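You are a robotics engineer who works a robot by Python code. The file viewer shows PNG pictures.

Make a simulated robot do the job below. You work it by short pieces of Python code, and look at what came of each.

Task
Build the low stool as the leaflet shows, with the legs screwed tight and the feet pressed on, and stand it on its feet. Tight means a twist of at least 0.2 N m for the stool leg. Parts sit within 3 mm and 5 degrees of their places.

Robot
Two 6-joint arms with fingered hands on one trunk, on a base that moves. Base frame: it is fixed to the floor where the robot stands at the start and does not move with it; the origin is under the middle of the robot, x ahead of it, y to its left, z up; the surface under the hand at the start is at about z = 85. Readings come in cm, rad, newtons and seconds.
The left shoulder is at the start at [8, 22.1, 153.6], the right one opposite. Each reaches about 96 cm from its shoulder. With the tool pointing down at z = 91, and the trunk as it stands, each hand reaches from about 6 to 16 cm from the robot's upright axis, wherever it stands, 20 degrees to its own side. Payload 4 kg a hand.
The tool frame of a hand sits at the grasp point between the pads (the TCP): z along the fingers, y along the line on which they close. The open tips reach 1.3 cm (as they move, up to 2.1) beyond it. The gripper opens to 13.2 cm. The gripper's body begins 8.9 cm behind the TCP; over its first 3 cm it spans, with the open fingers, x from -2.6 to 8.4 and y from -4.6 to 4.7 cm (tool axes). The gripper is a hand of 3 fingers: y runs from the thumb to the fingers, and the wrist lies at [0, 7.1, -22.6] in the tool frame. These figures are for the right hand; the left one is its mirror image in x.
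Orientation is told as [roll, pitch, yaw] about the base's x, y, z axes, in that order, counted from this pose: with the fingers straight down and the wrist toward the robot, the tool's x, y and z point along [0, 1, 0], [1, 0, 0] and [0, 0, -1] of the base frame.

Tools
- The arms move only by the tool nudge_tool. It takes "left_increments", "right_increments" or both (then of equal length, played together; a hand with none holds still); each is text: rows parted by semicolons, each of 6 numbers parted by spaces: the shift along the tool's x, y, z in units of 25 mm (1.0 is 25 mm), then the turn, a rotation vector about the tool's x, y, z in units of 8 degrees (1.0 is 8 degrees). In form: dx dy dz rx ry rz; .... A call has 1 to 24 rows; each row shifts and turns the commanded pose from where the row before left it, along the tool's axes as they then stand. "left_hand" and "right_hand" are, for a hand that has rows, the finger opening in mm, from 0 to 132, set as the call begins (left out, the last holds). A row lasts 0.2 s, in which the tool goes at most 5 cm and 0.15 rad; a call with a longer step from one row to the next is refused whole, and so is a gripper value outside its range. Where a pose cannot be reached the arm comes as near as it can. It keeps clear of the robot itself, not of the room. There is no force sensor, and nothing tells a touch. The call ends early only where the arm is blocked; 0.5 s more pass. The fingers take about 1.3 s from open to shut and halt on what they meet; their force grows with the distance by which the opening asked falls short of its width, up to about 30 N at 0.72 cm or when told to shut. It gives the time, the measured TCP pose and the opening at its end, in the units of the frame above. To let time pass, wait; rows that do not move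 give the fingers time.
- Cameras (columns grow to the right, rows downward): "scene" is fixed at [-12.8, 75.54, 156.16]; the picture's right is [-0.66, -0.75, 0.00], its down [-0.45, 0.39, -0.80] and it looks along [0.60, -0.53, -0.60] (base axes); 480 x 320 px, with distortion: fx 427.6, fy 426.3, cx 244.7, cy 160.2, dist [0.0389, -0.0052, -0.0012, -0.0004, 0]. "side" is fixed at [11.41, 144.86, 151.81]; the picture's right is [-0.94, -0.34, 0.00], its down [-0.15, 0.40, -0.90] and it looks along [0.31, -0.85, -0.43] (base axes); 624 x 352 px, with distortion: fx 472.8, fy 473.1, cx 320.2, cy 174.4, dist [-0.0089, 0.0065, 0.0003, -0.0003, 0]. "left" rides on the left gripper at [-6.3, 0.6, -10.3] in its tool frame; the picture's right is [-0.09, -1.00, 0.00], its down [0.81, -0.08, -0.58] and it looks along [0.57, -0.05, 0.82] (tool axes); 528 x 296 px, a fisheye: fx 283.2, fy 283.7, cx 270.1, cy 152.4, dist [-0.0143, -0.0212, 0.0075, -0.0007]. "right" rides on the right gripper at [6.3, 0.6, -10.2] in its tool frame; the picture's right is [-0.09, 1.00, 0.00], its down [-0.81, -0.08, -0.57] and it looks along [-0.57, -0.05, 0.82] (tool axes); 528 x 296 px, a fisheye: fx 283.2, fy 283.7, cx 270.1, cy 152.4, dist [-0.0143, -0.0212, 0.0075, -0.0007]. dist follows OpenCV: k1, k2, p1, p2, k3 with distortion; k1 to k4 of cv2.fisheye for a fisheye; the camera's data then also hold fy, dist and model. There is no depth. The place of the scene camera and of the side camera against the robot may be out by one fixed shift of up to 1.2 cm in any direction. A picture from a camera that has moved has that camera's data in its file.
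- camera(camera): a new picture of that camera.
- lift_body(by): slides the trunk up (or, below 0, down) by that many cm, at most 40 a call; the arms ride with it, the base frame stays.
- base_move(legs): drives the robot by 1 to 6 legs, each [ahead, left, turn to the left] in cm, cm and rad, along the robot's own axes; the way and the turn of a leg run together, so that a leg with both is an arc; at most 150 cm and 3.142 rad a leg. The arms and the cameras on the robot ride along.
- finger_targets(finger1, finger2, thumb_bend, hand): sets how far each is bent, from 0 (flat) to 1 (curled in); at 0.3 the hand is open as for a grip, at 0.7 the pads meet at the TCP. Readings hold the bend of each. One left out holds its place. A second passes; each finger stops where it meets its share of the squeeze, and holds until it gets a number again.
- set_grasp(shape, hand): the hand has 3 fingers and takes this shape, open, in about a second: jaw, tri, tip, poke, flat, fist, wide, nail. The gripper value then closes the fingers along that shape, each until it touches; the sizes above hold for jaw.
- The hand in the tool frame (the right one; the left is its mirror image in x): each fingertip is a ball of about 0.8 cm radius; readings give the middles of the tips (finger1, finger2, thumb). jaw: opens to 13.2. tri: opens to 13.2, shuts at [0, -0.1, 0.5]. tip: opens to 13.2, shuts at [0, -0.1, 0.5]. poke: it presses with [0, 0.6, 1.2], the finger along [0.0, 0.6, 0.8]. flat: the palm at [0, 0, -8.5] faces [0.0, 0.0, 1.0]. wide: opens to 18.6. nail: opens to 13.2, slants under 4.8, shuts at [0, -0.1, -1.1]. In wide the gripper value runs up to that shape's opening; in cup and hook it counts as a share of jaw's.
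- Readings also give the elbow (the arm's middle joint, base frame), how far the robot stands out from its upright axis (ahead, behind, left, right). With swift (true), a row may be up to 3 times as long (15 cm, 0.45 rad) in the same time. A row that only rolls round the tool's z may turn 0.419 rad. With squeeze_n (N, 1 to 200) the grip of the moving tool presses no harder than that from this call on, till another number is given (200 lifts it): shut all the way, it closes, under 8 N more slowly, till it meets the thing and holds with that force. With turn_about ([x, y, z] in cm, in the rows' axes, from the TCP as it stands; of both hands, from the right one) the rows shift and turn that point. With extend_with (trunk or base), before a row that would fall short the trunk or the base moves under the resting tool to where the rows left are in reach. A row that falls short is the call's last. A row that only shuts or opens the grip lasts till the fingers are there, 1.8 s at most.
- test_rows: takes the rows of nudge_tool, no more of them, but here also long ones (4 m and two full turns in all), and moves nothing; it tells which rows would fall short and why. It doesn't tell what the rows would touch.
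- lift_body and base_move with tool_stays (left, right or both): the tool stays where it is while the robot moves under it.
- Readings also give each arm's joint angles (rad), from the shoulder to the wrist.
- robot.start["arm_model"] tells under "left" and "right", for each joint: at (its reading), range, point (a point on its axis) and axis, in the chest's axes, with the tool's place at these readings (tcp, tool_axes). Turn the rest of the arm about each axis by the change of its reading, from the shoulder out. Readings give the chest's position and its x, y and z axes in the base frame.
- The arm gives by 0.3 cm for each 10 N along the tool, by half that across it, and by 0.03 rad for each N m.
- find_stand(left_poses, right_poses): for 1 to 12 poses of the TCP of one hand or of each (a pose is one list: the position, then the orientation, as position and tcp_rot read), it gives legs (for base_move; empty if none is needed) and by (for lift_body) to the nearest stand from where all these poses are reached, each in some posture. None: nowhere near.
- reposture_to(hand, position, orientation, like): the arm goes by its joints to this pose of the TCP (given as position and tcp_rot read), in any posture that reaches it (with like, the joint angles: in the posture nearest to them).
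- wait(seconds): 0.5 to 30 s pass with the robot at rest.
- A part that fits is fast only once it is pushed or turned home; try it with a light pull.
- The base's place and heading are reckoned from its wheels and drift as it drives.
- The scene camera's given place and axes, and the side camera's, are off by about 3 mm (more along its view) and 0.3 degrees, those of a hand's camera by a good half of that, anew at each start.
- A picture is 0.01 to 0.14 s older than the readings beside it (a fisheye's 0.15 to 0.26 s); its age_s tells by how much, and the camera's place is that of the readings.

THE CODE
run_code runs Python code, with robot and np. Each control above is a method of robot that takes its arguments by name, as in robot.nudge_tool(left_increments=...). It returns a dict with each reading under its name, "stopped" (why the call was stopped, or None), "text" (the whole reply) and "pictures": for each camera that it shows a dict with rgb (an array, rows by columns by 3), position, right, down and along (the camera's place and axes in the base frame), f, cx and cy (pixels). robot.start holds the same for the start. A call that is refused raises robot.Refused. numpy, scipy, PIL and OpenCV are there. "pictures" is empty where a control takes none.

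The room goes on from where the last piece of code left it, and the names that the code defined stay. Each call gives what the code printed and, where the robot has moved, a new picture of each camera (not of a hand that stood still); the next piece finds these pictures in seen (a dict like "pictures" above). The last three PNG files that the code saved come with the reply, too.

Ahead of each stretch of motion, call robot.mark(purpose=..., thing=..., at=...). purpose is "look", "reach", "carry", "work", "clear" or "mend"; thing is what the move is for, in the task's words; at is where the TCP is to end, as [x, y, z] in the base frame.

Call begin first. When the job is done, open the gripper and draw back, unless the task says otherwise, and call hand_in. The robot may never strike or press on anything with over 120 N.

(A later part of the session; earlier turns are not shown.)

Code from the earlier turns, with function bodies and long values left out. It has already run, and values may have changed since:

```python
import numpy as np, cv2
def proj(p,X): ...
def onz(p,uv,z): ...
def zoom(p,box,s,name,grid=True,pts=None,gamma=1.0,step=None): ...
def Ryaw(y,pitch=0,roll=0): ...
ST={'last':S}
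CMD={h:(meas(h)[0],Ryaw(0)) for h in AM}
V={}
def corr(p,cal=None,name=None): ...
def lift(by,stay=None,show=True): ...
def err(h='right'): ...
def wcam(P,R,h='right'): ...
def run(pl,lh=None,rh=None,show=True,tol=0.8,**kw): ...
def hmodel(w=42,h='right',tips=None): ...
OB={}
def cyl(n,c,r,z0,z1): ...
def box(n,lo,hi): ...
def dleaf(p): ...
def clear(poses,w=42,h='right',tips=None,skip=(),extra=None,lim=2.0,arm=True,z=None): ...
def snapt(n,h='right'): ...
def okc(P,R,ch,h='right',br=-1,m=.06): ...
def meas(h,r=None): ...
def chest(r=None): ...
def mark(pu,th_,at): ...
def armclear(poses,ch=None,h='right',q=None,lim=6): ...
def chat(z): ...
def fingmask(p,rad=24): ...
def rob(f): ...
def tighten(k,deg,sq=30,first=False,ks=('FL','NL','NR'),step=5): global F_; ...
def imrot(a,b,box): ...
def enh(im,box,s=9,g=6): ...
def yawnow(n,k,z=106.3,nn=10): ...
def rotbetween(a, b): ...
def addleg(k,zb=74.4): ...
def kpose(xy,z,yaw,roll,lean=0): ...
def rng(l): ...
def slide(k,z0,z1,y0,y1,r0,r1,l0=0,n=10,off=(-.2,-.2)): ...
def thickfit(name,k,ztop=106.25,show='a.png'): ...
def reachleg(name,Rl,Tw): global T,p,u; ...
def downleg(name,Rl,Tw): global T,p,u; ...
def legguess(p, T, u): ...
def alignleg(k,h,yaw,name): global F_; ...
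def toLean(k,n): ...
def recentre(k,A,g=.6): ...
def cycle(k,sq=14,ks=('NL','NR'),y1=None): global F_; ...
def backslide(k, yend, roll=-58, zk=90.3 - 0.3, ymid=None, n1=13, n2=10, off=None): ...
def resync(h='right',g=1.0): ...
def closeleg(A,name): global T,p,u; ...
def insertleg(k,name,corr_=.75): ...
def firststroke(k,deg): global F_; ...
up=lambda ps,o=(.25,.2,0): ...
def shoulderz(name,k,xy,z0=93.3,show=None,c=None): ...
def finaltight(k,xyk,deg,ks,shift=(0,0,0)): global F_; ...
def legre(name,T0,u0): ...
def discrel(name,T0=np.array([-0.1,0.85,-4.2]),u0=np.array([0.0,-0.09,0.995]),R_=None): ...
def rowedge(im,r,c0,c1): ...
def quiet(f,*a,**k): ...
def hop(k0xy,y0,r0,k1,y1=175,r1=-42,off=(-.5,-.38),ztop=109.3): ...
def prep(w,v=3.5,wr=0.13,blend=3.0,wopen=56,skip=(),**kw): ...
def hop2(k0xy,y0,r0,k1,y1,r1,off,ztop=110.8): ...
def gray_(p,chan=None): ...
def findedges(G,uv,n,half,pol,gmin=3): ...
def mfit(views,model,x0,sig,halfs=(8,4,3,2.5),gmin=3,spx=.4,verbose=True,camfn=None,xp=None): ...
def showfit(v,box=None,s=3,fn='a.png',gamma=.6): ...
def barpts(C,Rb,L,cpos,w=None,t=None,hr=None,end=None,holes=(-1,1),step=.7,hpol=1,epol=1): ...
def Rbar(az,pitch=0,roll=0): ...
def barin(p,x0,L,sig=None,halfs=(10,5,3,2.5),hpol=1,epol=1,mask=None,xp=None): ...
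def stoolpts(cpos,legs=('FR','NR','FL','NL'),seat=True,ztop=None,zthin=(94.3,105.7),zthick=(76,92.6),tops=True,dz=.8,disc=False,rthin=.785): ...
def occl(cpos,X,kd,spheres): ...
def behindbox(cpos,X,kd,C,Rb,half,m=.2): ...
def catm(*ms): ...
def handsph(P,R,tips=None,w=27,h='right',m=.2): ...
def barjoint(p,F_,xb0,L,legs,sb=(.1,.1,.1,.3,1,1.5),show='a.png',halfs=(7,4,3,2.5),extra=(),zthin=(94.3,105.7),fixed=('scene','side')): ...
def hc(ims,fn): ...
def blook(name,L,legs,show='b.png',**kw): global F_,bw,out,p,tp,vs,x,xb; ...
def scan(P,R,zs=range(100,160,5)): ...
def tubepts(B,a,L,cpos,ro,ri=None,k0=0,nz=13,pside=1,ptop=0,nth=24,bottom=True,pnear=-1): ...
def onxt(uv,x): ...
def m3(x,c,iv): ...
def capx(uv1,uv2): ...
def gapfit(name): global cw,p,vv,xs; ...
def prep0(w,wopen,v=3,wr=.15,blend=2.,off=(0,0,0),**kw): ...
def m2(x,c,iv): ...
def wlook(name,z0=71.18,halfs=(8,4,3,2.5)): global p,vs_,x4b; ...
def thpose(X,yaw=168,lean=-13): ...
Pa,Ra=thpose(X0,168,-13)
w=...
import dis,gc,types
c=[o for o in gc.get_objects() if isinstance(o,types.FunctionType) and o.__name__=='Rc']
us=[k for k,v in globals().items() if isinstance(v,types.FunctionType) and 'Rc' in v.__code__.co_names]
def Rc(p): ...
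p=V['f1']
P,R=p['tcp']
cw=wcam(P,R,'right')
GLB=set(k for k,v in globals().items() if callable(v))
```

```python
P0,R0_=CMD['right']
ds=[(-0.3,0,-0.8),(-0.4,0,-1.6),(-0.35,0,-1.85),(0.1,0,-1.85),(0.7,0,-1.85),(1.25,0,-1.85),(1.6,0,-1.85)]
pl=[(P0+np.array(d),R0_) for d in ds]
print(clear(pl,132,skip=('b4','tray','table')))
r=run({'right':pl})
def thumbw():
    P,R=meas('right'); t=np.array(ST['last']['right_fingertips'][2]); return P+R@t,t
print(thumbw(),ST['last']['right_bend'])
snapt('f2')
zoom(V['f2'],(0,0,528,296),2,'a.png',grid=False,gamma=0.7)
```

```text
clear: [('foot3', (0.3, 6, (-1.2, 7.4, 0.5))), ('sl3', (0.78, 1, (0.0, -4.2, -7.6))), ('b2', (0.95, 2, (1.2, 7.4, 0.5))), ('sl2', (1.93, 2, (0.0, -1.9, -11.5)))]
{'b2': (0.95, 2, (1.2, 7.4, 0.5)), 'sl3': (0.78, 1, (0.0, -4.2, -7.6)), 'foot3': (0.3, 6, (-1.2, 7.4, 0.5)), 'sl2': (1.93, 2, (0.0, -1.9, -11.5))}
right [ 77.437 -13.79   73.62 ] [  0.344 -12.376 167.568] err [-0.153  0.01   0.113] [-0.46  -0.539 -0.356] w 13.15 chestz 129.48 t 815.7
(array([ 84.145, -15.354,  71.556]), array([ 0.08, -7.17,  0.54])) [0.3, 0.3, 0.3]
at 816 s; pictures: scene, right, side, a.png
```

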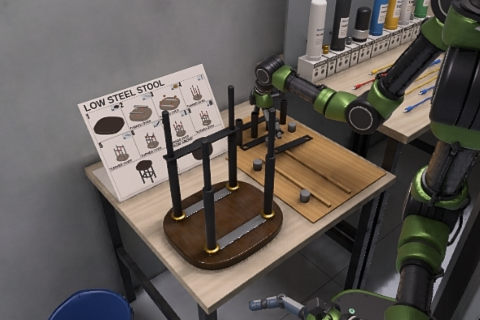

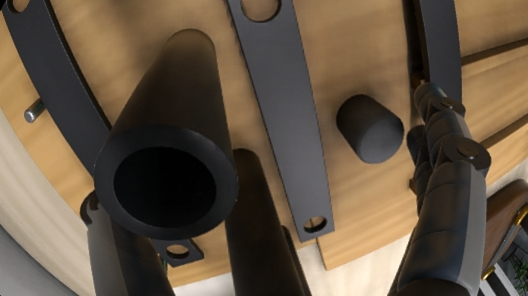

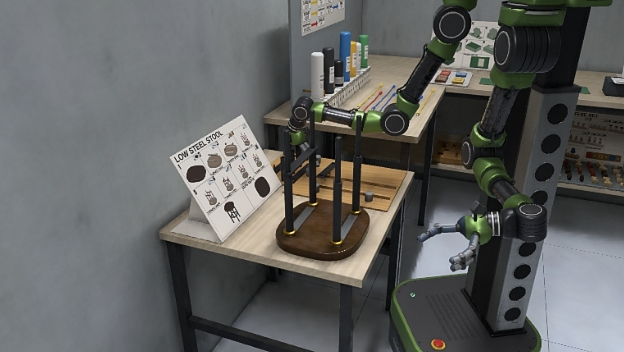

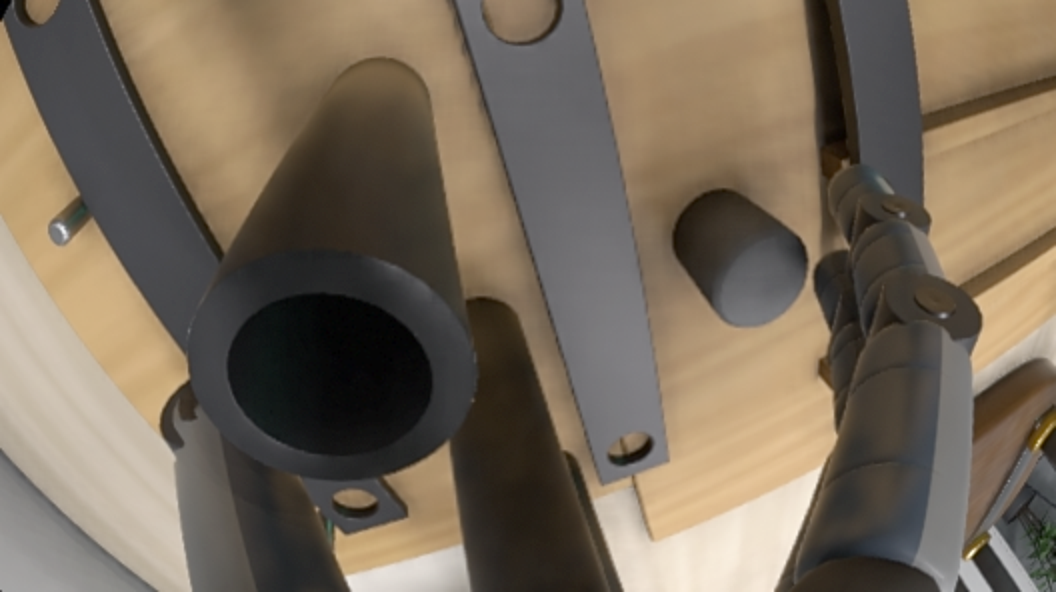

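```python
P0,R0_=CMD['right']
def Karc(a,h=0.15): return np.array([-2.82*np.cos(a)-(0.48-h)*np.sin(a),0,2.82*np.sin(a)+h*np.cos(a)])
pl=[]
for a in np.radians([3,9,17,26,35,44,53,62,71,79,86,91]):
    dl=0.55
    D=Karc(a)-Karc(0)+np.array([dl*np.cos(a)-0.45,0,-dl*np.sin(a)])
    pl.append((P0+D,R0_))
print([tuple((q[0]-P0)[[0,2]].round(2)) for q in pl])
clear(pl,132,skip=('b4','tray','table'))
r=run({'right':pl})
print(thumbw(),ST['last']['right_bend'])
snapt('f3')
zoom(V['f3'],(0,0,528,296),2,'a.png',grid=False,gamma=0.7)
```

```text
[(np.float64(0.09), np.float64(0.12)), (np.float64(0.08), np.float64(0.35)), (np.float64(0.1), np.float64(0.66)), (np.float64(0.19), np.float64(0.98)), (np.float64(0.32), np.float64(1.27)), (np.float64(0.51), np.float64(1.53)), (np.float64(0.74), np.float64(1.75)), (np.float64(1.01), np.float64(1.92)), (np.float64(1.32), np.float64(2.05)), (np.float64(1.61), np.float64(2.11)), (np.float64(1.88), np.float64(2.12)), (np.float64(2.08), np.float64(2.12))]
clear: [('foot3', (0.39, 0, (-1.2, 7.4, 0.5))), ('b2', (1.86, 0, (1.2, 7.4, 0.5))), ('sl3', (1.97, 0, (0.0, -1.9, -11.5)))]
right [ 79.507 -13.634  75.43 ] [  0.286 -13.063 167.626] err [-0.163  0.165 -0.194] [-0.259  0.121 -0.31 ] w 13.27 chestz 129.62 t 818.5
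(array([ 86.692, -15.202,  73.323]), array([-0.01, -7.64,  0.39])) [0.3, 0.3, 0.3]
at 818 s; pictures: scene, right, side, a.png
```

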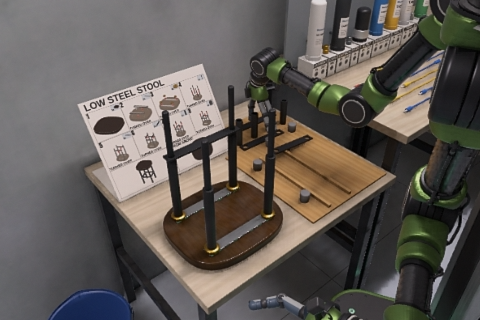

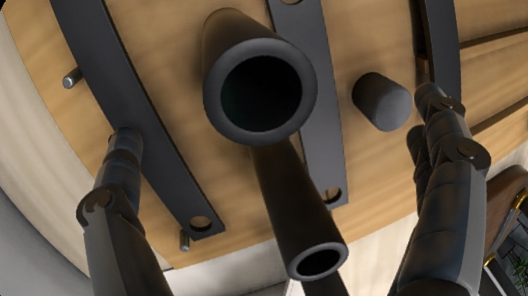

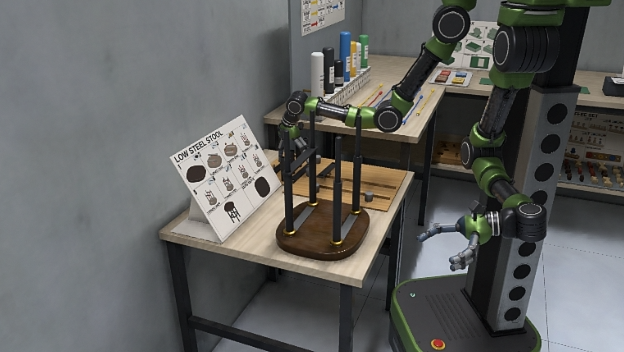

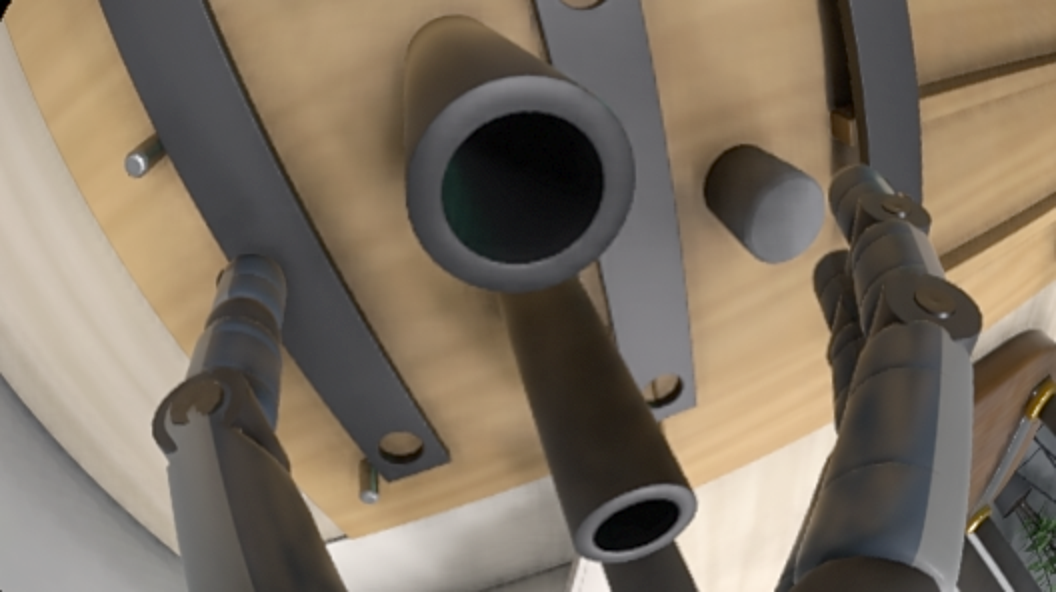

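```python
def bar4fit(name,x0,mask=None):
    p=V[name]; P,R=p['tcp']; c=wcam(P,R,'right')
    mk=fingmask(p,1.1) if mask is None else mask
    v=dict(p=p,c=c,mask=mk)
    return v
p=V['f3']
zoom(p,(70,100,170,200),9,'a.png',grid=False,gamma=0.55)
for nm in ['f2','f3']:
    p=V[nm];P,R=p['tcp'];cw=wcam(P,R,'right')
    print(nm,P.round(2),np.array(p['tips']).round(2))
cw=wcam(*V['f3']['tcp'],'right')
for nm,uv,z in [('hole',(401,447),71.13),('ca',(390,481),71.13),('cb',(450,461),71.13),('far',(160,135),71.13),('near',(255,110),71.13),('near2',(330,275),71.13),('far2',(300,370),71.13),('pegtop',(136,164),72.85),('pegtop0',(369,496),72.85)]:
    print(nm,onz(cw,np.array(uv)/2,z).round(2))
cw=wcam(*V['f2']['tcp'],'right')
for nm,uv,z in [('hole',(355,499),71.13),('ca',(345,533),71.13),('cb',(409,517),71.13),('far',(83,197),71.13),('near',(150,135),71.13),('far2',(140,290),71.13),('pegtop',(59,232),72.85)]:
    print(nm,onz(cw,np.array(uv)/2,z).round(2))
```

```text
f2 [ 77.44 -13.79  73.62] [[ 1.16  7.43  0.65]
 [-1.23  7.33  0.51]
 [ 0.08 -7.17  0.54]]
f3 [ 79.51 -13.63  75.43] [[ 1.16  7.43  0.65]
 [-1.23  7.33  0.51]
 [-0.01 -7.64  0.39]]
hole [86.54 -6.07 71.13]
ca [87.84 -4.52 71.13]
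cb [85.25 -4.45 71.13]
far [ 87.63 -19.56  71.13]
near [ 84.82 -18.77  71.13]
near2 [ 85.21 -13.5   71.13]
far2 [ 87.88 -10.87  71.13]
pegtop [ 87.73 -19.36  72.85]
pegtop0 [87.99 -5.99 72.85]
hole [86.49 -6.26 71.13]
ca [88.01 -4.56 71.13]
cb [85.28 -4.35 71.13]
far [ 87.74 -19.66  71.13]
near [ 84.94 -19.95  71.13]
far2 [ 87.8  -16.56  71.13]
pegtop [ 87.65 -19.44  72.85]
at 818 s; pictures: a.png
```

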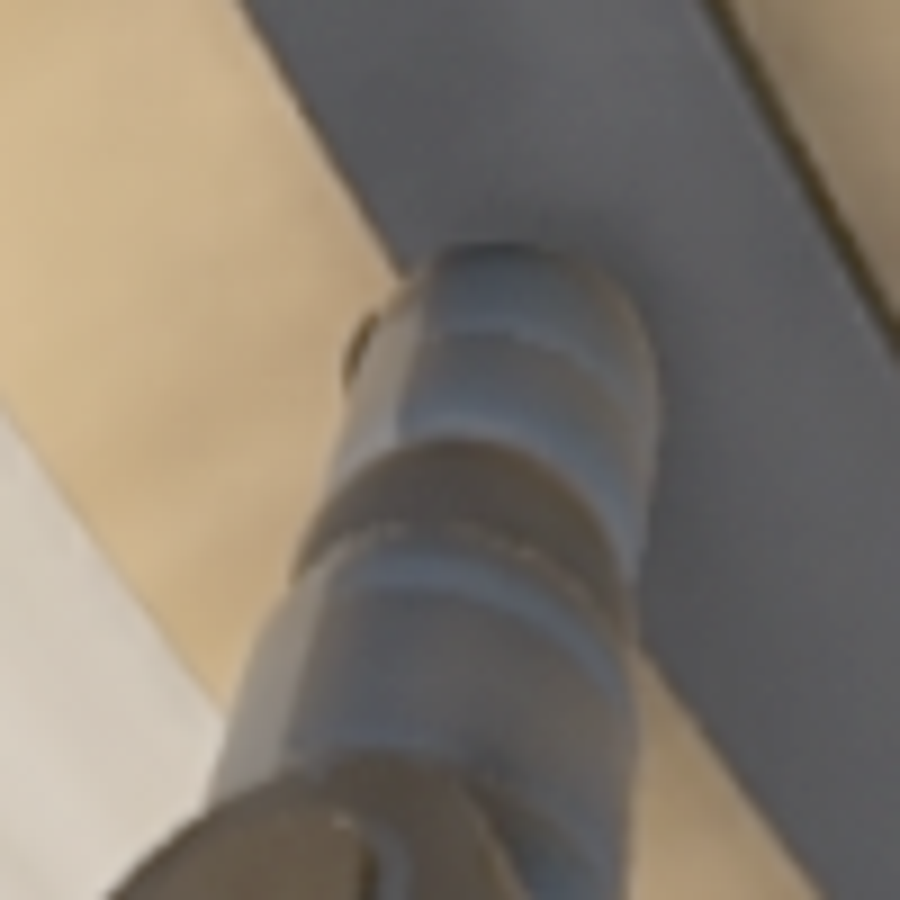

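```python
OB.pop('b4',None); box('b4',(85.0,-26.7,70.65),(87.85,-4.5,71.13))
print('b4' in OB)
def fgpose(X,yaw=173,lean=2,tip=(0,6.3,0.52)):
    R=Ryaw(yaw,lean); return np.array(X,float)-R@np.array(tip),R
for yaw in (170,173,175,177,179):
    out=[]
    for X in [(83.7,-15.7,71.2),(85.1,-15.7,71.2),(87.2,-15.7,74.2),(83.5,-15.7,82)]:
        P,R=fgpose(X,yaw)
        out.append(bool(okc(P,R,chest())))
    print(yaw,out)
Pa,Ra=fgpose((83.6,-15.7,72.6),174)
print(Pa,Ra.round(3))
P0,R0_=CMD['right']
w=[(P0+np.array([0.3,0,7.3]),R0_),(Pa+np.array([-2.0,0,9.8]),Ryaw(172,-1)),(Pa+np.array([0,0,7]),Ra),(Pa,Ra)]
pl=prep0(w,110,v=3,wr=0.14)
for P,R in pl: print(P.round(2))
```

```text
True
Traceback (most recent call last):
  File "code390", line 9, in <module>
    out.append(bool(okc(P,R,chest())))
               ~~~~^^^^^^^^^^^^^^^^^^
ValueError: The truth value of an array with more than one element is ambiguous. Use a.any() or a.all()
at 818 s; pictures: none, as the robot has not moved
```

```python
print(chest())
for yaw in (170,173,175,177,179):
    out=[]
    for X in [(83.7,-15.7,71.2),(85.1,-15.7,71.2),(87.2,-15.7,74.2),(83.5,-15.7,82)]:
        P,R=fgpose(X,yaw)
        q=okc(P,R,chest())
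        out.append(None if q is None else np.round(q,2))
    print(yaw,out)
```

```text
(array([  8.305,  -5.451, 129.62 ]), array([[ 0.87 , -0.492,  0.002],
       [ 0.492,  0.87 ,  0.   ],
       [-0.002,  0.001,  1.   ]]))
170 [array([ 0.42,  0.55,  0.  ,  0.98, -0.25, -0.83, -2.77]), array([ 0.42,  0.6 ,  0.  ,  0.88, -0.26, -0.79, -2.76]), array([ 0.42,  0.67,  0.  ,  0.85, -0.24, -0.82, -2.77]), array([ 0.42,  0.54,  0.  ,  1.3 , -0.2 , -1.14, -2.85])]
173 [array([ 0.42,  0.55,  0.  ,  0.98, -0.2 , -0.81, -2.84]), array([ 0.42,  0.6 ,  0.  ,  0.88, -0.21, -0.78, -2.83]), array([ 0.42,  0.67,  0.  ,  0.85, -0.2 , -0.81, -2.85]), array([ 0.42,  0.54,  0.  ,  1.3 , -0.16, -1.13, -2.91])]
175 [array([ 0.42,  0.55,  0.  ,  0.98, -0.17, -0.81, -2.89]), array([ 0.42,  0.6 ,  0.  ,  0.88, -0.17, -0.77, -2.88]), array([ 0.42,  0.67,  0.  ,  0.86, -0.17, -0.81, -2.9 ]), None]
177 [array([ 0.42,  0.55,  0.  ,  0.98, -0.14, -0.8 , -2.94]), array([ 0.42,  0.6 ,  0.  ,  0.88, -0.14, -0.76, -2.93]), None, None]
179 [None, None, None, None]
at 818 s; pictures: none, as the robot has not moved
```

```python
Pa,Ra=fgpose((83.6,-15.7,72.7),175)
P0,R0_=CMD['right']
w=[(P0+np.array([0.3,0,7.5]),R0_),(Pa+np.array([-1.5,0,10.0]),Ryaw(171,0)),(Pa+np.array([0,0,6]),Ryaw(173,2)),(Pa,Ra)]
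pl=prep0(w,120,v=3,wr=0.14)
cl=clear(pl,110)
if min(v[0] for v in cl.values())>0.5:
    mark('mend','second long bar (tip it up against the pegs to get a grip)',list(Pa))
    r=run({'right':pl},rh=110)
    print(ST['last']['right_fingertips'],ST['last']['right_bend'])
    snapt('f4'); zoom(V['f4'],(0,0,528,296),2,'a.png',grid=False,gamma=0.7)
```

```text
rows 10
clear: [('sl3', (0.74, 18, (1.2, 6.8, 0.5))), ('tray', (1.22, 29, (-1.2, 6.8, 0.5))), ('b4', (1.57, 29, (-1.2, 6.8, 0.5))), ('table', (1.7, 29, (-1.2, 6.8, 0.5)))]
right n 10 min margin 0.10 maxstep 0.12 bad [] qend [ 0.419  0.535  0.     1.039 -0.162 -0.858 -2.899]
 arm: []
clear: [('b4', (1.23, 9, (-1.2, 6.4, 0.5))), ('tray', (1.24, 9, (-1.2, 6.4, 0.5))), ('sl3', (1.42, 5, (1.2, 6.4, 0.5))), ('table', (1.72, 9, (-1.2, 6.4, 0.5)))]
right [ 89.874 -16.297  73.66 ] [  0.458   1.891 174.673] err [ 0.019 -0.05   0.22 ] [-0.446  0.15  -0.343] w 11.0 chestz 129.62 t 820.9
[[1.26, 6.35, 0.58], [-1.22, 6.23, 0.38], [0.02, -6.38, 0.54]] [0.37, 0.37, 0.37]
at 821 s; pictures: scene, right, side, a.png
```

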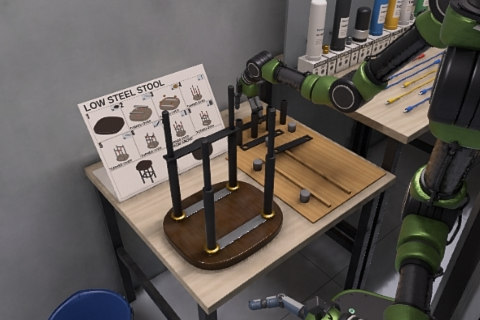

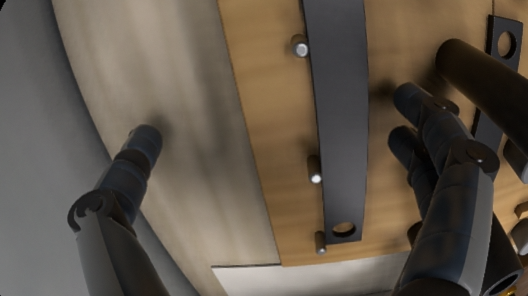

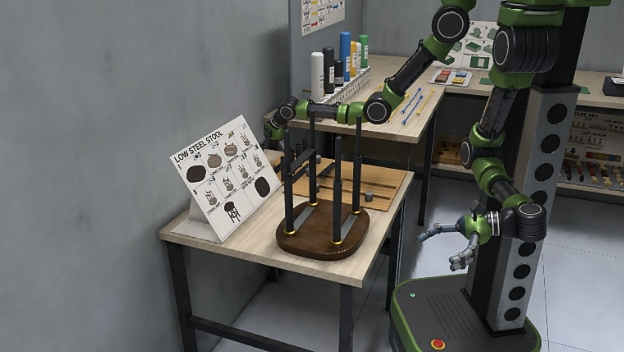

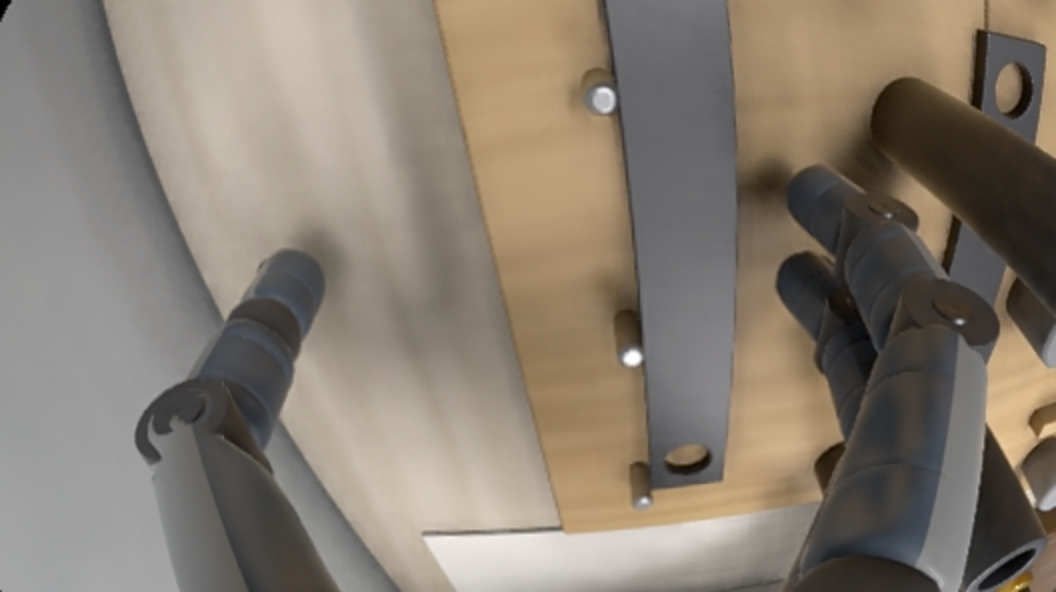

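```python
p=V['f4'];P,R=p['tcp'];cw=wcam(P,R,'right')
for nm,uv,z in [('hole',(688,457),71.13),('near',(737,150),71.13),('near',(736,280),71.13),('near',(731,40),71.13),('far',(630,180),71.13),('far',(641,290),71.13),('peg2 base',(597,85),70.65),('peg1 base',(627,322),70.65),('peg0 base',(640,470),70.65),('tray edge',(500,270),70.65),('tray corner',(565,532),70.65),('leaf',(424,535),70.3)]:
    print(nm,onz(cw,np.array(uv)/2,z).round(2))
for z in (72.2,72.5,72.85):
    print(z,[onz(cw,np.array(uv)/2,z).round(2) for uv in [(602,99),(632,356),(643,502)]])
for t in p['tips']: print((P+R@np.array(t)).round(2))
zoom(p,(340,60,500,200),6,'a.png',grid=False,gamma=0.55,pts=proj(cw,np.array([P+R@np.array(t) for t in p['tips']])))
```

```text
hole [86.54 -6.27 71.13]
near [ 84.96 -17.44  71.13]
near [ 85.04 -13.62  71.13]
near [ 84.92 -20.2   71.13]
far [ 87.71 -16.98  71.13]
far [ 87.74 -13.72  71.13]
peg2 base [ 88.15 -19.36  70.65]
peg1 base [ 88.22 -12.33  70.65]
peg0 base [88.31 -5.27 70.65]
tray edge [ 91.53 -14.69  70.65]
tray corner [91.79 -1.37 70.65]
leaf [98.45 -1.13 70.3 ]
72.2 [array([ 88.13, -19.4 ,  72.2 ]), array([ 88.22, -12.32,  72.2 ]), array([88.33, -5.34, 72.2 ])]
72.5 [array([ 88.14, -19.47,  72.5 ]), array([ 88.23, -12.58,  72.5 ]), array([88.34, -5.77, 72.5 ])]
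72.85 [array([ 88.15, -19.56,  72.85]), array([ 88.24, -12.88,  72.85]), array([88.34, -6.28, 72.85])]
[ 83.46 -16.97  72.88]
[ 83.8  -14.51  73.06]
[ 96.24 -16.92  73.33]
at 821 s; pictures: a.png
```

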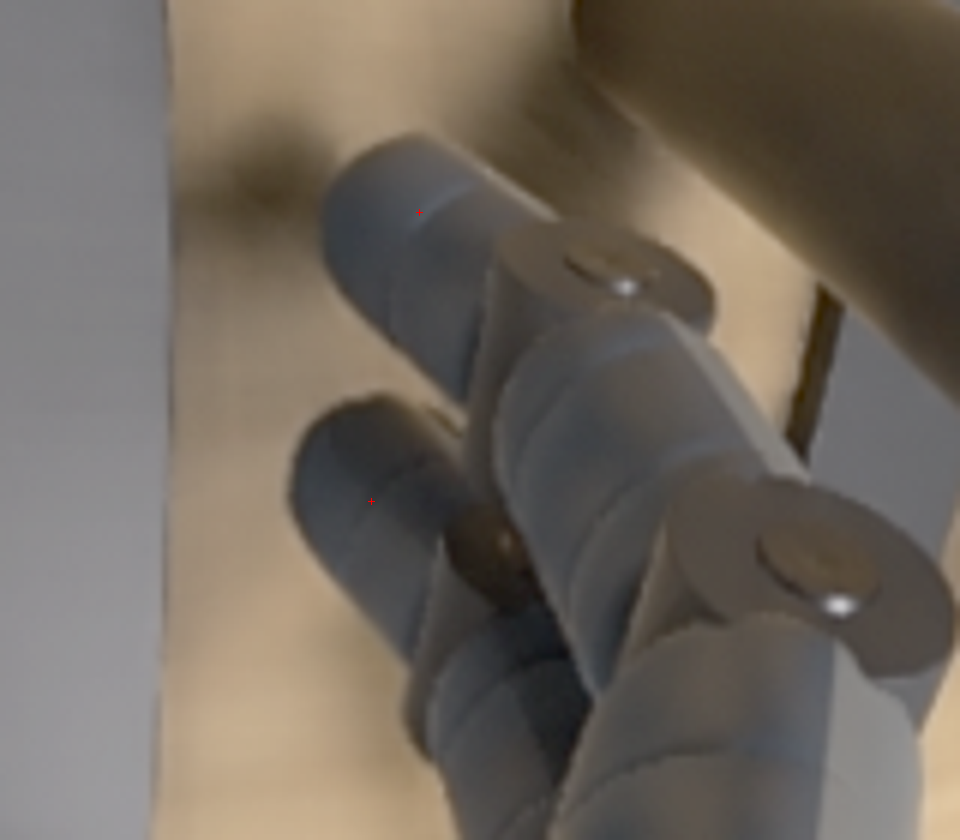

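```python
P0,R0_=CMD['right']; PF0=P0.copy()
ds=[(0.1,0,-0.9),(0.25,0,-1.7),(0.35,0,-2.2),(0.9,0,-2.2),(1.45,0,-2.2),(1.55,0,-2.2),(1.58,0,-0.9),(1.74,0,-0.06)]
pl=[(P0+np.array(d),R0_) for d in ds]
r=run({'right':pl},tol=1.5)
def tipsw(h='right'):
    P,R=meas(h); return np.array([P+R@np.array(t) for t in ST['last'][h+'_fingertips']])
print(tipsw().round(2),ST['last']['right_fingertips'],ST['last']['right_bend'],r['stopped'] if isinstance(r,dict) else r)
snapt('f5'); zoom(V['f5'],(0,0,528,296),2,'a.png',grid=False,gamma=0.7)
```

```text
right [ 91.783 -16.272  73.08 ] [  0.057   1.776 174.845] err [ 0.189 -0.025 -0.3  ] [-0.037  0.228 -0.157] w 10.7 chestz 129.59 t 823.0
[[ 85.93 -16.97  72.22]
 [ 86.33 -14.59  72.21]
 [ 98.15 -16.87  72.74]] [[1.22, 5.79, 0.68], [-1.19, 5.61, 0.7], [0.02, -6.38, 0.54]] [0.4, 0.41, 0.37] None
at 823 s; pictures: scene, right, side, a.png
```

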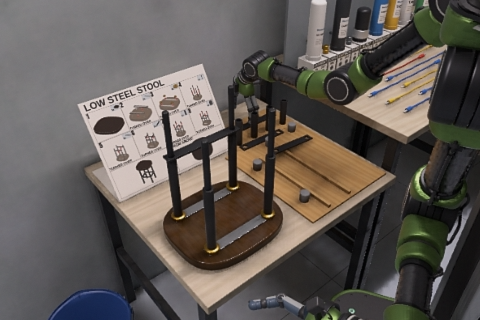

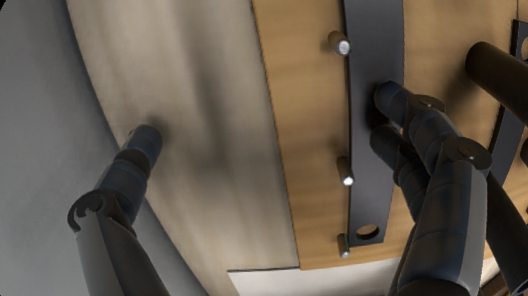

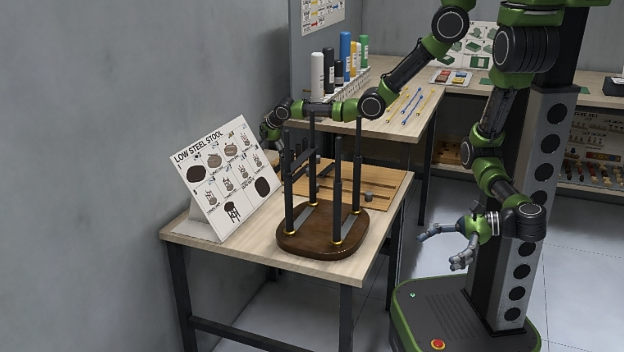

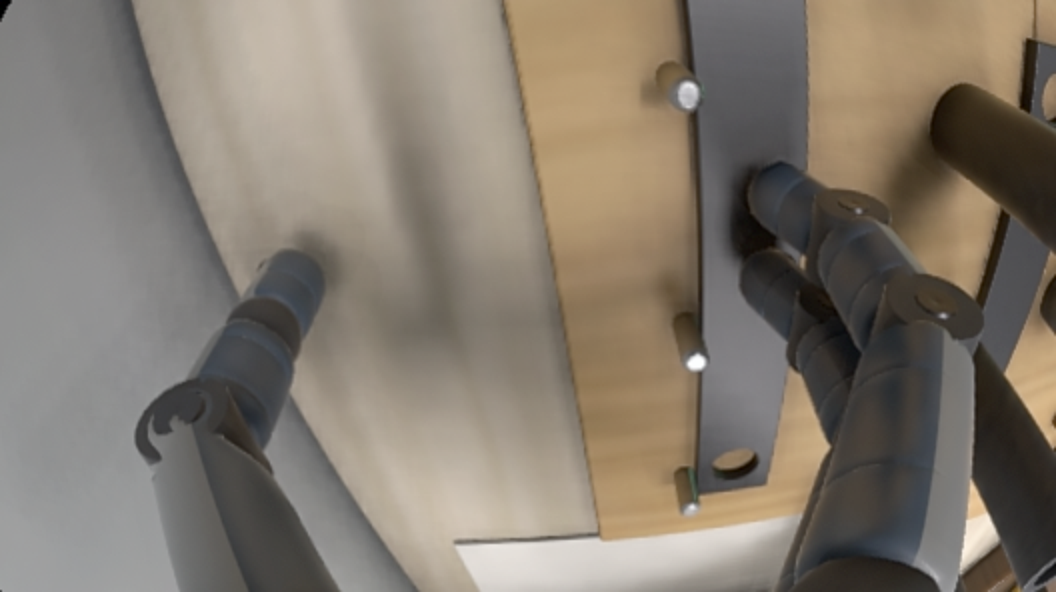

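```python
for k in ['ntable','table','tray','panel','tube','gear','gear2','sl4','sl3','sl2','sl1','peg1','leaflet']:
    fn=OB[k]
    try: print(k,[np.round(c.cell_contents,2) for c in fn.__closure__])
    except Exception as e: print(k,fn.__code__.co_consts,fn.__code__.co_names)
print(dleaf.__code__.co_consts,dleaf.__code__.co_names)
print(list(V.keys())[-40:])
p=V['f4'];cw=wcam(*p['tcp'],'right')
for uv in [(107,5),(150,160),(200,280),(300,440),(395,585)]: print(onz(cw,np.array(uv)/2,70.15).round(1))
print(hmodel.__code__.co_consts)
```

```text
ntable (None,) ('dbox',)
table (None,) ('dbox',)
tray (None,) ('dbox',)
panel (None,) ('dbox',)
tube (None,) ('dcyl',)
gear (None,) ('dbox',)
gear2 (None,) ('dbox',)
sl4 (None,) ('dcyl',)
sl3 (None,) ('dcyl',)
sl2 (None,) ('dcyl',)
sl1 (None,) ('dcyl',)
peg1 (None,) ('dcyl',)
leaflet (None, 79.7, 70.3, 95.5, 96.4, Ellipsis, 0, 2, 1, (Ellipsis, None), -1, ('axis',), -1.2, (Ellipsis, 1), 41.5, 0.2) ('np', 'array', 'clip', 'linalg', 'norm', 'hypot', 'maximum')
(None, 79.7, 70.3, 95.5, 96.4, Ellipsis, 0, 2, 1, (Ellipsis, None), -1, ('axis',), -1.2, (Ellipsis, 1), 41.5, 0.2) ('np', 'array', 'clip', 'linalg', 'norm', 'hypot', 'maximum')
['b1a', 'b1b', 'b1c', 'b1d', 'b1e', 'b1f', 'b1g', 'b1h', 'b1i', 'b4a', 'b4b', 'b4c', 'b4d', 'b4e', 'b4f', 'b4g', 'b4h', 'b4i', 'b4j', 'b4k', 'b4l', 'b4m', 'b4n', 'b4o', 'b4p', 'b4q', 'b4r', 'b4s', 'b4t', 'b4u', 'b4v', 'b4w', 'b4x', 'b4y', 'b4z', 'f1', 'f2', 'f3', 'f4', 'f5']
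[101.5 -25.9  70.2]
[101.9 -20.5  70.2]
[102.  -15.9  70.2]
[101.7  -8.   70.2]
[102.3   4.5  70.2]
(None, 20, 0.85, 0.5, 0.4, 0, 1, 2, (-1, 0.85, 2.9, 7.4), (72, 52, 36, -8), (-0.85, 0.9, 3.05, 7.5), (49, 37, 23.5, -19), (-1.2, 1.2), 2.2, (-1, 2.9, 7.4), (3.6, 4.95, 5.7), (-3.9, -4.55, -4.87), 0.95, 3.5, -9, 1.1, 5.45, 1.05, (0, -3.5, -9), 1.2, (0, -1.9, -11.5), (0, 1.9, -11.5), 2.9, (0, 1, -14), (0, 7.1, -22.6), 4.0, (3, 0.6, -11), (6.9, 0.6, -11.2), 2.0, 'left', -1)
at 823 s; pictures: none, as the robot has not moved
```

```python
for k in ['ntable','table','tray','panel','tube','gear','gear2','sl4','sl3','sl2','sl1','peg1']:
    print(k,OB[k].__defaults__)
ps=seen['side']
for uv in [(434,702),(535,560)]: print('wall/floor',onz(ps,np.array(uv)/2,0).round(1))
print('table corner',onz(ps,np.array((318,466))/2,70.15).round(1))
from scipy.optimize import minimize as _mn
PEG=np.array([(88.31,-5.27),(88.22,-12.33),(88.14,-19.39),(88.06,-26.45)]); SLV=np.array([(79.73,-3.8),(79.64,-10.83),(79.55,-17.86),(79.46,-24.89)])
def bsim(q,Hs,holes=9.5,L=22.1,play=0.14,kf=15,mu=0.4,posts=None,step=0.08):
    posts=posts or [(c,0.36) for c in PEG]+[(c,1.24) for c in SLV]
    sup=np.array([(a,b) for a in np.linspace(-L/2,L/2,7) for b in (-1.4,1.4)])
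    def W(q,pts):
        d=np.array([np.sin(q[2]),np.cos(q[2])]);n=np.array([d[1],-d[0]]);return q[:2]+pts[:,:1]*d+pts[:,1:]*n
    def pen(q):
        d=np.array([np.sin(q[2]),np.cos(q[2])]);n=np.array([d[1],-d[0]]);o=[]
        for c,r_ in posts:
            e=np.abs([(c-q[:2])@d,(c-q[:2])@n])-[L/2,1.4]
            o.append(np.linalg.norm(np.maximum(e,0))+min(e.max(),0)-r_)
        return np.array(o)
    out=[];Hp=np.array(Hs[0],float)
    for Hn in Hs:
        Hn=np.array(Hn,float);n=max(1,int(np.linalg.norm(Hn-Hp)/step));Fm=0
        for t in np.linspace(0,1,n+1)[1:]:
            H=Hp+(Hn-Hp)*t;S0=W(q,sup)
            def E(z):
                qq=q+z*[1,1,0.1]
                e=max(0,np.linalg.norm(W(qq,np.array([[holes,0.]]))[0]-H)-play)
                return 0.5*kf*e*e+0.5*300*(np.minimum(pen(qq),0)**2).sum()+mu*2.3/len(sup)*np.sqrt(((W(qq,sup)-S0)**2).sum(1)+1e-5).sum()
            q=q+_mn(E,np.zeros(3),method='BFGS',options=dict(gtol=1e-3)).x*[1,1,0.1]
            Fm=max(Fm,kf*(np.linalg.norm(W(q,np.array([[holes,0.]]))[0]-H)-play))
        Hp=Hn;pp=pen(q)
        print('H',Hn.round(2),'com',q[:2].round(2),'th %.1f'%np.degrees(q[2]),'F %.1f'%Fm,'touch',[i for i in range(len(pp)) if pp[i]<0.03])
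    return q
def onpeg(k,thd,s,bias=0):
    a=np.radians(thd);return PEG[k]+(1.76-bias)*np.array([-np.cos(a),np.sin(a)])+s*np.array([np.sin(a),np.cos(a)])
def onsl(thd,s):
    a=np.radians(thd);return SLV[3]+2.64*np.array([np.cos(a),-np.sin(a)])+s*np.array([np.sin(a),np.cos(a)])
Hs=[(86.54,-6.27),(86.55,-8.2),onpeg(1,8,3.3,0.2),onpeg(1,18,3.0,0.35),onpeg(1,18,0,0.2),onpeg(1,18,-2.0,0.0),onsl(19,11.1),onsl(26,10.9),onpeg(2,32,2.5,0.35),onpeg(2,32,5,0.3),onpeg(2,32,8,0.3),onpeg(2,32,11.5,0.25),onpeg(2,40,12.6,0.25),onpeg(2,50,12.8,0.25)]
qf=bsim(np.array([86.42,-15.77,np.radians(0.7)]),Hs)
```

```text
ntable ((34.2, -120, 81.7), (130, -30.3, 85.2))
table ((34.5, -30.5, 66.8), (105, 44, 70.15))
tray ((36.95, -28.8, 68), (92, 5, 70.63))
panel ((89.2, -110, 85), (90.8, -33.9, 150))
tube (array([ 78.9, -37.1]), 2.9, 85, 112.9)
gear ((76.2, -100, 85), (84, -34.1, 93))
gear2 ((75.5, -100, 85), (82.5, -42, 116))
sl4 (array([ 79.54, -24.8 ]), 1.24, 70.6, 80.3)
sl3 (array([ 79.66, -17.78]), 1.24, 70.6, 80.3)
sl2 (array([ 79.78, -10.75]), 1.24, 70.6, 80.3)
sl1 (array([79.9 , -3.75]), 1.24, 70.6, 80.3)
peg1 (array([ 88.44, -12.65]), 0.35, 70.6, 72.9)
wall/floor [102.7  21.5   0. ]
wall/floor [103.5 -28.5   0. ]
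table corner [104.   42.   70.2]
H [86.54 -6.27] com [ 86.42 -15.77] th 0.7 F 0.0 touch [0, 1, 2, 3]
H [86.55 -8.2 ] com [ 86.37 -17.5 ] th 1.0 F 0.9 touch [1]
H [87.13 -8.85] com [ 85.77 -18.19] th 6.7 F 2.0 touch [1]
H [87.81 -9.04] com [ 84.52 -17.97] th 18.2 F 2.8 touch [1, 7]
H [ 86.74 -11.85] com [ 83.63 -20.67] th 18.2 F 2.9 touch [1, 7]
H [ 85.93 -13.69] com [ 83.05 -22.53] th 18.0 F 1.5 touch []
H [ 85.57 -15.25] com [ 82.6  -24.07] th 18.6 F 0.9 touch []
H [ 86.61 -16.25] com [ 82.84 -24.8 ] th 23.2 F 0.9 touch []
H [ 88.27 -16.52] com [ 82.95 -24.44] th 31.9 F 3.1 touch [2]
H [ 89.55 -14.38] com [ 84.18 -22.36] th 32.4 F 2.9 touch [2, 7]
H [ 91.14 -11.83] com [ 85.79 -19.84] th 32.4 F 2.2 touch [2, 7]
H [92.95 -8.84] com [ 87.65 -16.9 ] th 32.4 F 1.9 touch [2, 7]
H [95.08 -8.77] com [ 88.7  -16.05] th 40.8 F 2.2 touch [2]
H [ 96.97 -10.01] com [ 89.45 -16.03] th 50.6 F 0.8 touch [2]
at 823 s; pictures: none, as the robot has not moved
```

```python
box('wall',(103,-120,0),(110,120,250))
for i in range(4):
    cyl('peg%d'%i,PEG[i],0.36,70.6,72.15); cyl('sl%d'%(i+1),SLV[i],1.24,70.6,80.3)
box('tray',(36.95,-29.2,68),(91.6,-1.35,70.63)); box('tray1',(36.95,-28.8,68),(77,5,70.63))
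def hpose(H,z,yaw,tip=(1.2,6.55,0.5),lean=3,roll=-14):
    R=Ryaw(yaw,lean,roll); return np.array([H[0],H[1],z])-R@np.array(tip),R
Hs=[(86.54,-6.27),(86.55,-8.3),onpeg(1,8,3.1,0.25),onpeg(1,18,2.8,0.4),onpeg(1,18,0,0.25),onpeg(1,18,-2.0,0.1),onsl(19,11.1),onsl(26,10.9),onpeg(2,32,2.5,0.4),onpeg(2,32,5,0.35),onpeg(2,32,8,0.3),onpeg(2,32,11.5,0.25),onpeg(2,40,12.6,0.25),onpeg(2,51,12.8,0.25)]
yaws=[168,168,167,166,163,160,158,156,152,144,133,119,108,99]
pp=[hpose(H,71.52,y) for H,y in zip(Hs,yaws)]
for (P,R),y in zip(pp,yaws):
    q=okc(P,R,chest())
    tt=np.array([P+R@np.array(t) for t in [(1.2,6.55,0.5),(-1.2,6.55,0.5),(0,-6.6,0.4)]])
    print(y,P.round(1),None if q is None else np.round(q,2),tt[1:].round(1).tolist())
clear(pp,115,skip=('b4',),lim=3)
armclear(pp)
```

```text
168 [93.1 -6.6 72.6] [ 0.33  0.65  0.    0.8  -0.14 -0.67 -2.59] [[87.0, -4.0, 72.1], [99.6, -7.9, 72.6]]
168 [93.1 -8.6 72.6] [ 0.37  0.64  0.    0.82 -0.1  -0.68 -2.65] [[87.0, -6.0, 72.1], [99.6, -9.9, 72.6]]
167 [93.7 -9.5 72.6] [ 0.38  0.66  0.    0.79 -0.11 -0.67 -2.64] [[87.7, -6.8, 72.1], [100.2, -10.9, 72.6]]
166 [94.4 -9.8 72.6] [ 0.38  0.68  0.    0.74 -0.13 -0.65 -2.61] [[88.3, -7.0, 72.1], [100.8, -11.3, 72.6]]
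163 [ 93.3 -12.8  72.6] [ 0.42  0.61  0.    0.86 -0.13 -0.7  -2.6 ] [[87.4, -9.6, 72.1], [99.7, -14.6, 72.6]]
160 [ 92.5 -15.   72.6] [ 0.45  0.57  0.    0.94 -0.16 -0.74 -2.57] [[86.8, -11.5, 72.1], [98.7, -17.1, 72.6]]
158 [ 92.  -16.7  72.6] [ 0.48  0.54  0.    0.98 -0.16 -0.75 -2.56] [[86.4, -13.1, 72.1], [98.2, -19.1, 72.6]]
156 [ 93.  -17.9  72.6] [ 0.49  0.58  0.    0.92 -0.19 -0.73 -2.53] [[87.5, -14.1, 72.1], [99.1, -20.5, 72.6]]
152 [ 94.5 -18.7  72.6] [ 0.49  0.64  0.    0.81 -0.27 -0.7  -2.41] [[89.4, -14.5, 72.1], [100.4, -21.7, 72.6]]
144 [ 95.5 -17.4  72.6] [ 0.45  0.69  0.    0.72 -0.45 -0.73 -2.13] [[90.9, -12.5, 72.1], [100.9, -21.2, 72.6]]
133 [ 96.3 -15.9  72.6] [ 0.4   0.78  0.    0.56 -0.66 -0.8  -1.78] [[92.8, -10.2, 72.1], [100.9, -20.6, 72.6]]
119 [ 97.  -14.   72.6] None [[95.0, -7.7, 72.1], [100.3, -19.8, 72.6]]
108 [ 98.1 -14.6  72.6] None [[97.3, -8.0, 72.1], [100.2, -20.9, 72.6]]
99 [ 99.2 -16.4  72.6] None [[99.4, -9.8, 72.1], [100.3, -22.9, 72.6]]
clear: [('tray', (0.04, 10, (1.2, 6.6, 0.5))), ('peg0', (0.33, 1, (-1.2, 6.6, 0.5))), ('peg1', (0.35, 4, (1.2, 6.6, 0.5))), ('table', (0.52, 13, (1.2, 6.6, 0.5))), ('wall', (1.23, 10, (0.0, -6.6, 0.4))), ('peg2', (1.48, 8, (1.2, 6.6, -0.6))), ('ntable', (1.82, 8, (6.9, 0.6, -11.2)))]
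 arm: [('leaflet', (4.0, 0)), ('ntable', (5.6, 8))]
at 823 s; pictures: none, as the robot has not moved
```

```python
Pp=onpeg(2,51,10.3); pinch=(np.array([Pp[0],Pp[1],71.7]),Ryaw(128))
print(Pp)
for z in (105,110,114,118,122,126):
    ch=chat(z)
    res=[okc(P,R,ch) for P,R in pp+[pinch,(pinch[0]+[0,0,12],pinch[1])]]
    print(z,''.join('.' if q is None else 'o' for q in res),[None if q is None else np.round(q[[1,3,4,5]],2).tolist() for q in (res[0],res[-3],res[-2])])
    try: armclear(pp,ch)
    except Exception as e: print(e)
```

```text
[ 95.037 -11.54 ]
105 oooooooooooooooo [[0.73, 1.38, -0.09, -1.33], [1.02, 0.83, -0.75, -1.6], [0.97, 0.93, -0.62, -1.56]]
 arm: [('tray', (1.4, 6)), ('tray1', (1.4, 6)), ('table', (1.9, 6)), ('rodA', (2.4, 0)), ('leaflet', (3.0, 12)), ('wall', (3.7, 13)), ('ntable', (3.9, 8)), ('sl3', (5.0, 9)), ('sl2', (5.3, 11)), ('b2', (5.9, 6))]
110 oooooooooooooooo [[0.68, 1.32, -0.09, -1.22], [0.99, 0.73, -0.76, -1.51], [0.94, 0.84, -0.63, -1.46]]
 arm: [('leaflet', (3.0, 12)), ('wall', (3.7, 13)), ('ntable', (3.9, 7)), ('tray', (4.9, 6)), ('tray1', (4.9, 6)), ('table', (5.4, 6)), ('rodA', (5.8, 0))]
114 oooooooooooooooo [[0.65, 1.26, -0.1, -1.13], [1.0, 0.61, -0.77, -1.42], [0.93, 0.74, -0.64, -1.38]]
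 arm: [('leaflet', (3.0, 12)), ('wall', (3.7, 13)), ('ntable', (4.0, 7))]
118 oooooooooooooooo [[0.63, 1.18, -0.1, -1.03], [1.06, 0.35, -0.79, -1.29], [0.94, 0.59, -0.66, -1.27]]
 arm: [('leaflet', (3.0, 12)), ('wall', (3.7, 13)), ('ntable', (4.5, 7))]
122 ooooooooooooo..o [[0.62, 1.08, -0.11, -0.92], None, None]
 arm: [('leaflet', (3.0, 13)), ('wall', (5.1, 12)), ('ntable', (5.6, 8))]
126 oooooooooooo...o [[0.62, 0.95, -0.12, -0.8], None, None]
 arm: [('leaflet', (4.0, 0)), ('ntable', (5.6, 8))]
at 823 s; pictures: none, as the robot has not moved
```

```python
TIP1=(1.2,6.05,0.5)
Ph,Rh=hpose((86.54,-6.27),72.9,168,TIP1,0)
P0,R0_=CMD['right']
w=[(P0+np.array([0,1.5,1.2]),R0_),(Ph+np.array([0,-1.5,0.3]),Rh),(Ph,Rh)]
pl=prep0(w,105,v=2.5,wr=0.1)
mark('mend','second long bar (slide it by its hole to the tray edge)',list(Ph))
r=run({'right':pl},rh=104,show=False)
lift(-14.5,stay='right')
print(ST['last']['right_fingertips'],tipsw().round(2),CMD['right'][0],err('right'))
snapt('g1'); zoom(V['g1'],(0,0,528,296),2,'a.png',grid=False,gamma=0.7)
```

```text
rows 5
clear: [('b4', (0.92, 14, (1.2, 6.1, 0.5))), ('peg0', (0.97, 12, (-1.2, 6.1, 0.5))), ('tray', (1.42, 14, (1.2, 6.1, 0.5))), ('peg1', (1.58, 6, (1.2, 6.1, 0.5))), ('table', (1.9, 14, (1.2, 6.1, 0.5)))]
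right n 5 min margin 0.13 maxstep 0.08 bad [] qend [ 0.338  0.665  0.     0.813 -0.104 -0.752 -2.618]
 arm: [('leaflet', (4.1, 4))]
left [16.96  45.992 71.68 ] [-76.146  -0.286 137.545] err [ 0.23  -0.159 -0.14 ] [ 0.201  0.05  -0.058] w 9.94 chestz 115.01 t 827.2
right [92.609 -6.73  73.57 ] [-13.866   0.172 167.74 ] err [-0.066 -0.223 -0.105] [-0.168 -0.14  -0.26 ] w 10.25 chestz 115.01 t 827.2
[[1.21, 5.97, 0.54], [-1.22, 5.97, 0.53], [-0.04, -6.14, 0.39]] [[86.56 -6.48 72.74]
 [87.05 -4.18 73.33]
 [98.64 -7.9  73.22]] [92.675 -6.507 73.675] [-0.066 -0.223 -0.105]
at 827 s; pictures: scene, right, left, side, a.png
```

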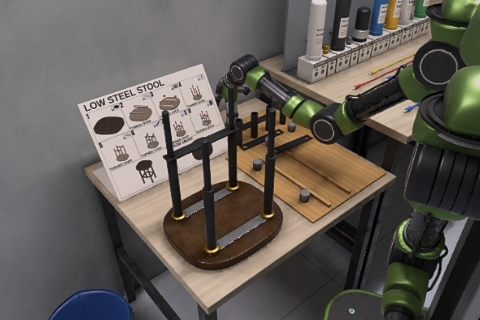

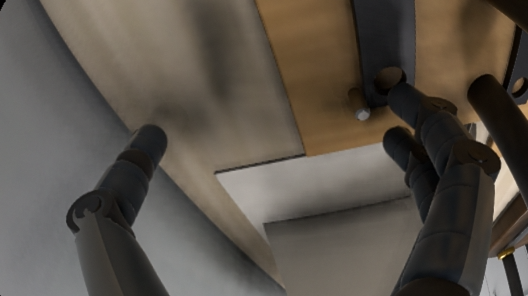

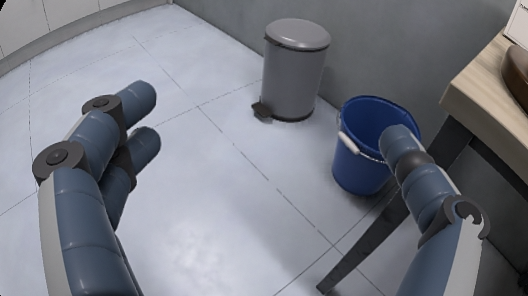

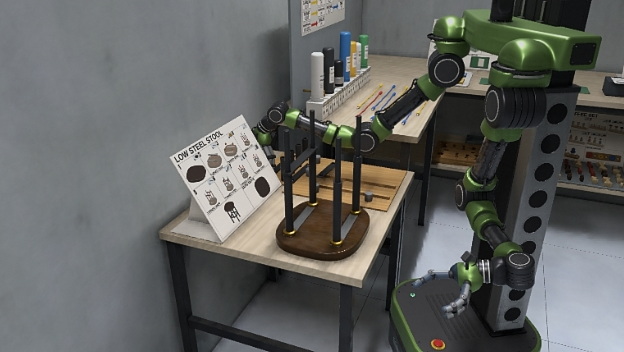

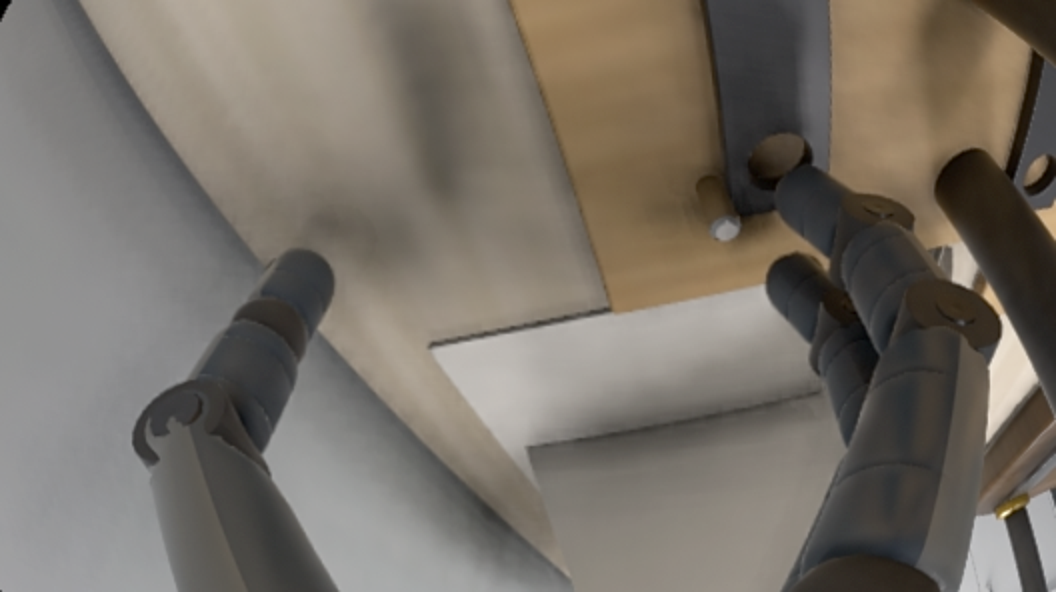

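```python
p=V['g1'];P,R=p['tcp'];cw=wcam(P,R,'right')
for nm,uv,z in [('hole',(780,160),71.13),('peg0 top',(725,228),72.15),('far',(715,60),71.13),('near',(830,60),71.13),('tray corner',(610,311),70.65),('tray edge',(545,100),70.65),('table edge',(200,200),70.15)]:
    print(nm,onz(cw,np.array(uv)/2,z).round(2))
a_=np.linspace(0,2*np.pi,24,endpoint=False)
Hc=onz(cw,np.array((780,160))/2,71.13)
pts=np.vstack([Hc+0.87*np.c_[np.cos(a_),np.sin(a_),0*a_],tipsw()[:2]])
zoom(p,(340,40,450,150),8,'a.png',grid=False,gamma=0.55,pts=proj(cw,pts))
```

```text
hole [86.61 -6.26 71.13]
peg0 top [88.42 -5.36 72.15]
far [87.96 -9.34 71.13]
near [85.2  -8.86 71.13]
tray corner [92.02 -1.44 70.65]
tray edge [91.82 -9.09 70.65]
table edge [102.32  -9.61  70.15]
at 827 s; pictures: a.png
```

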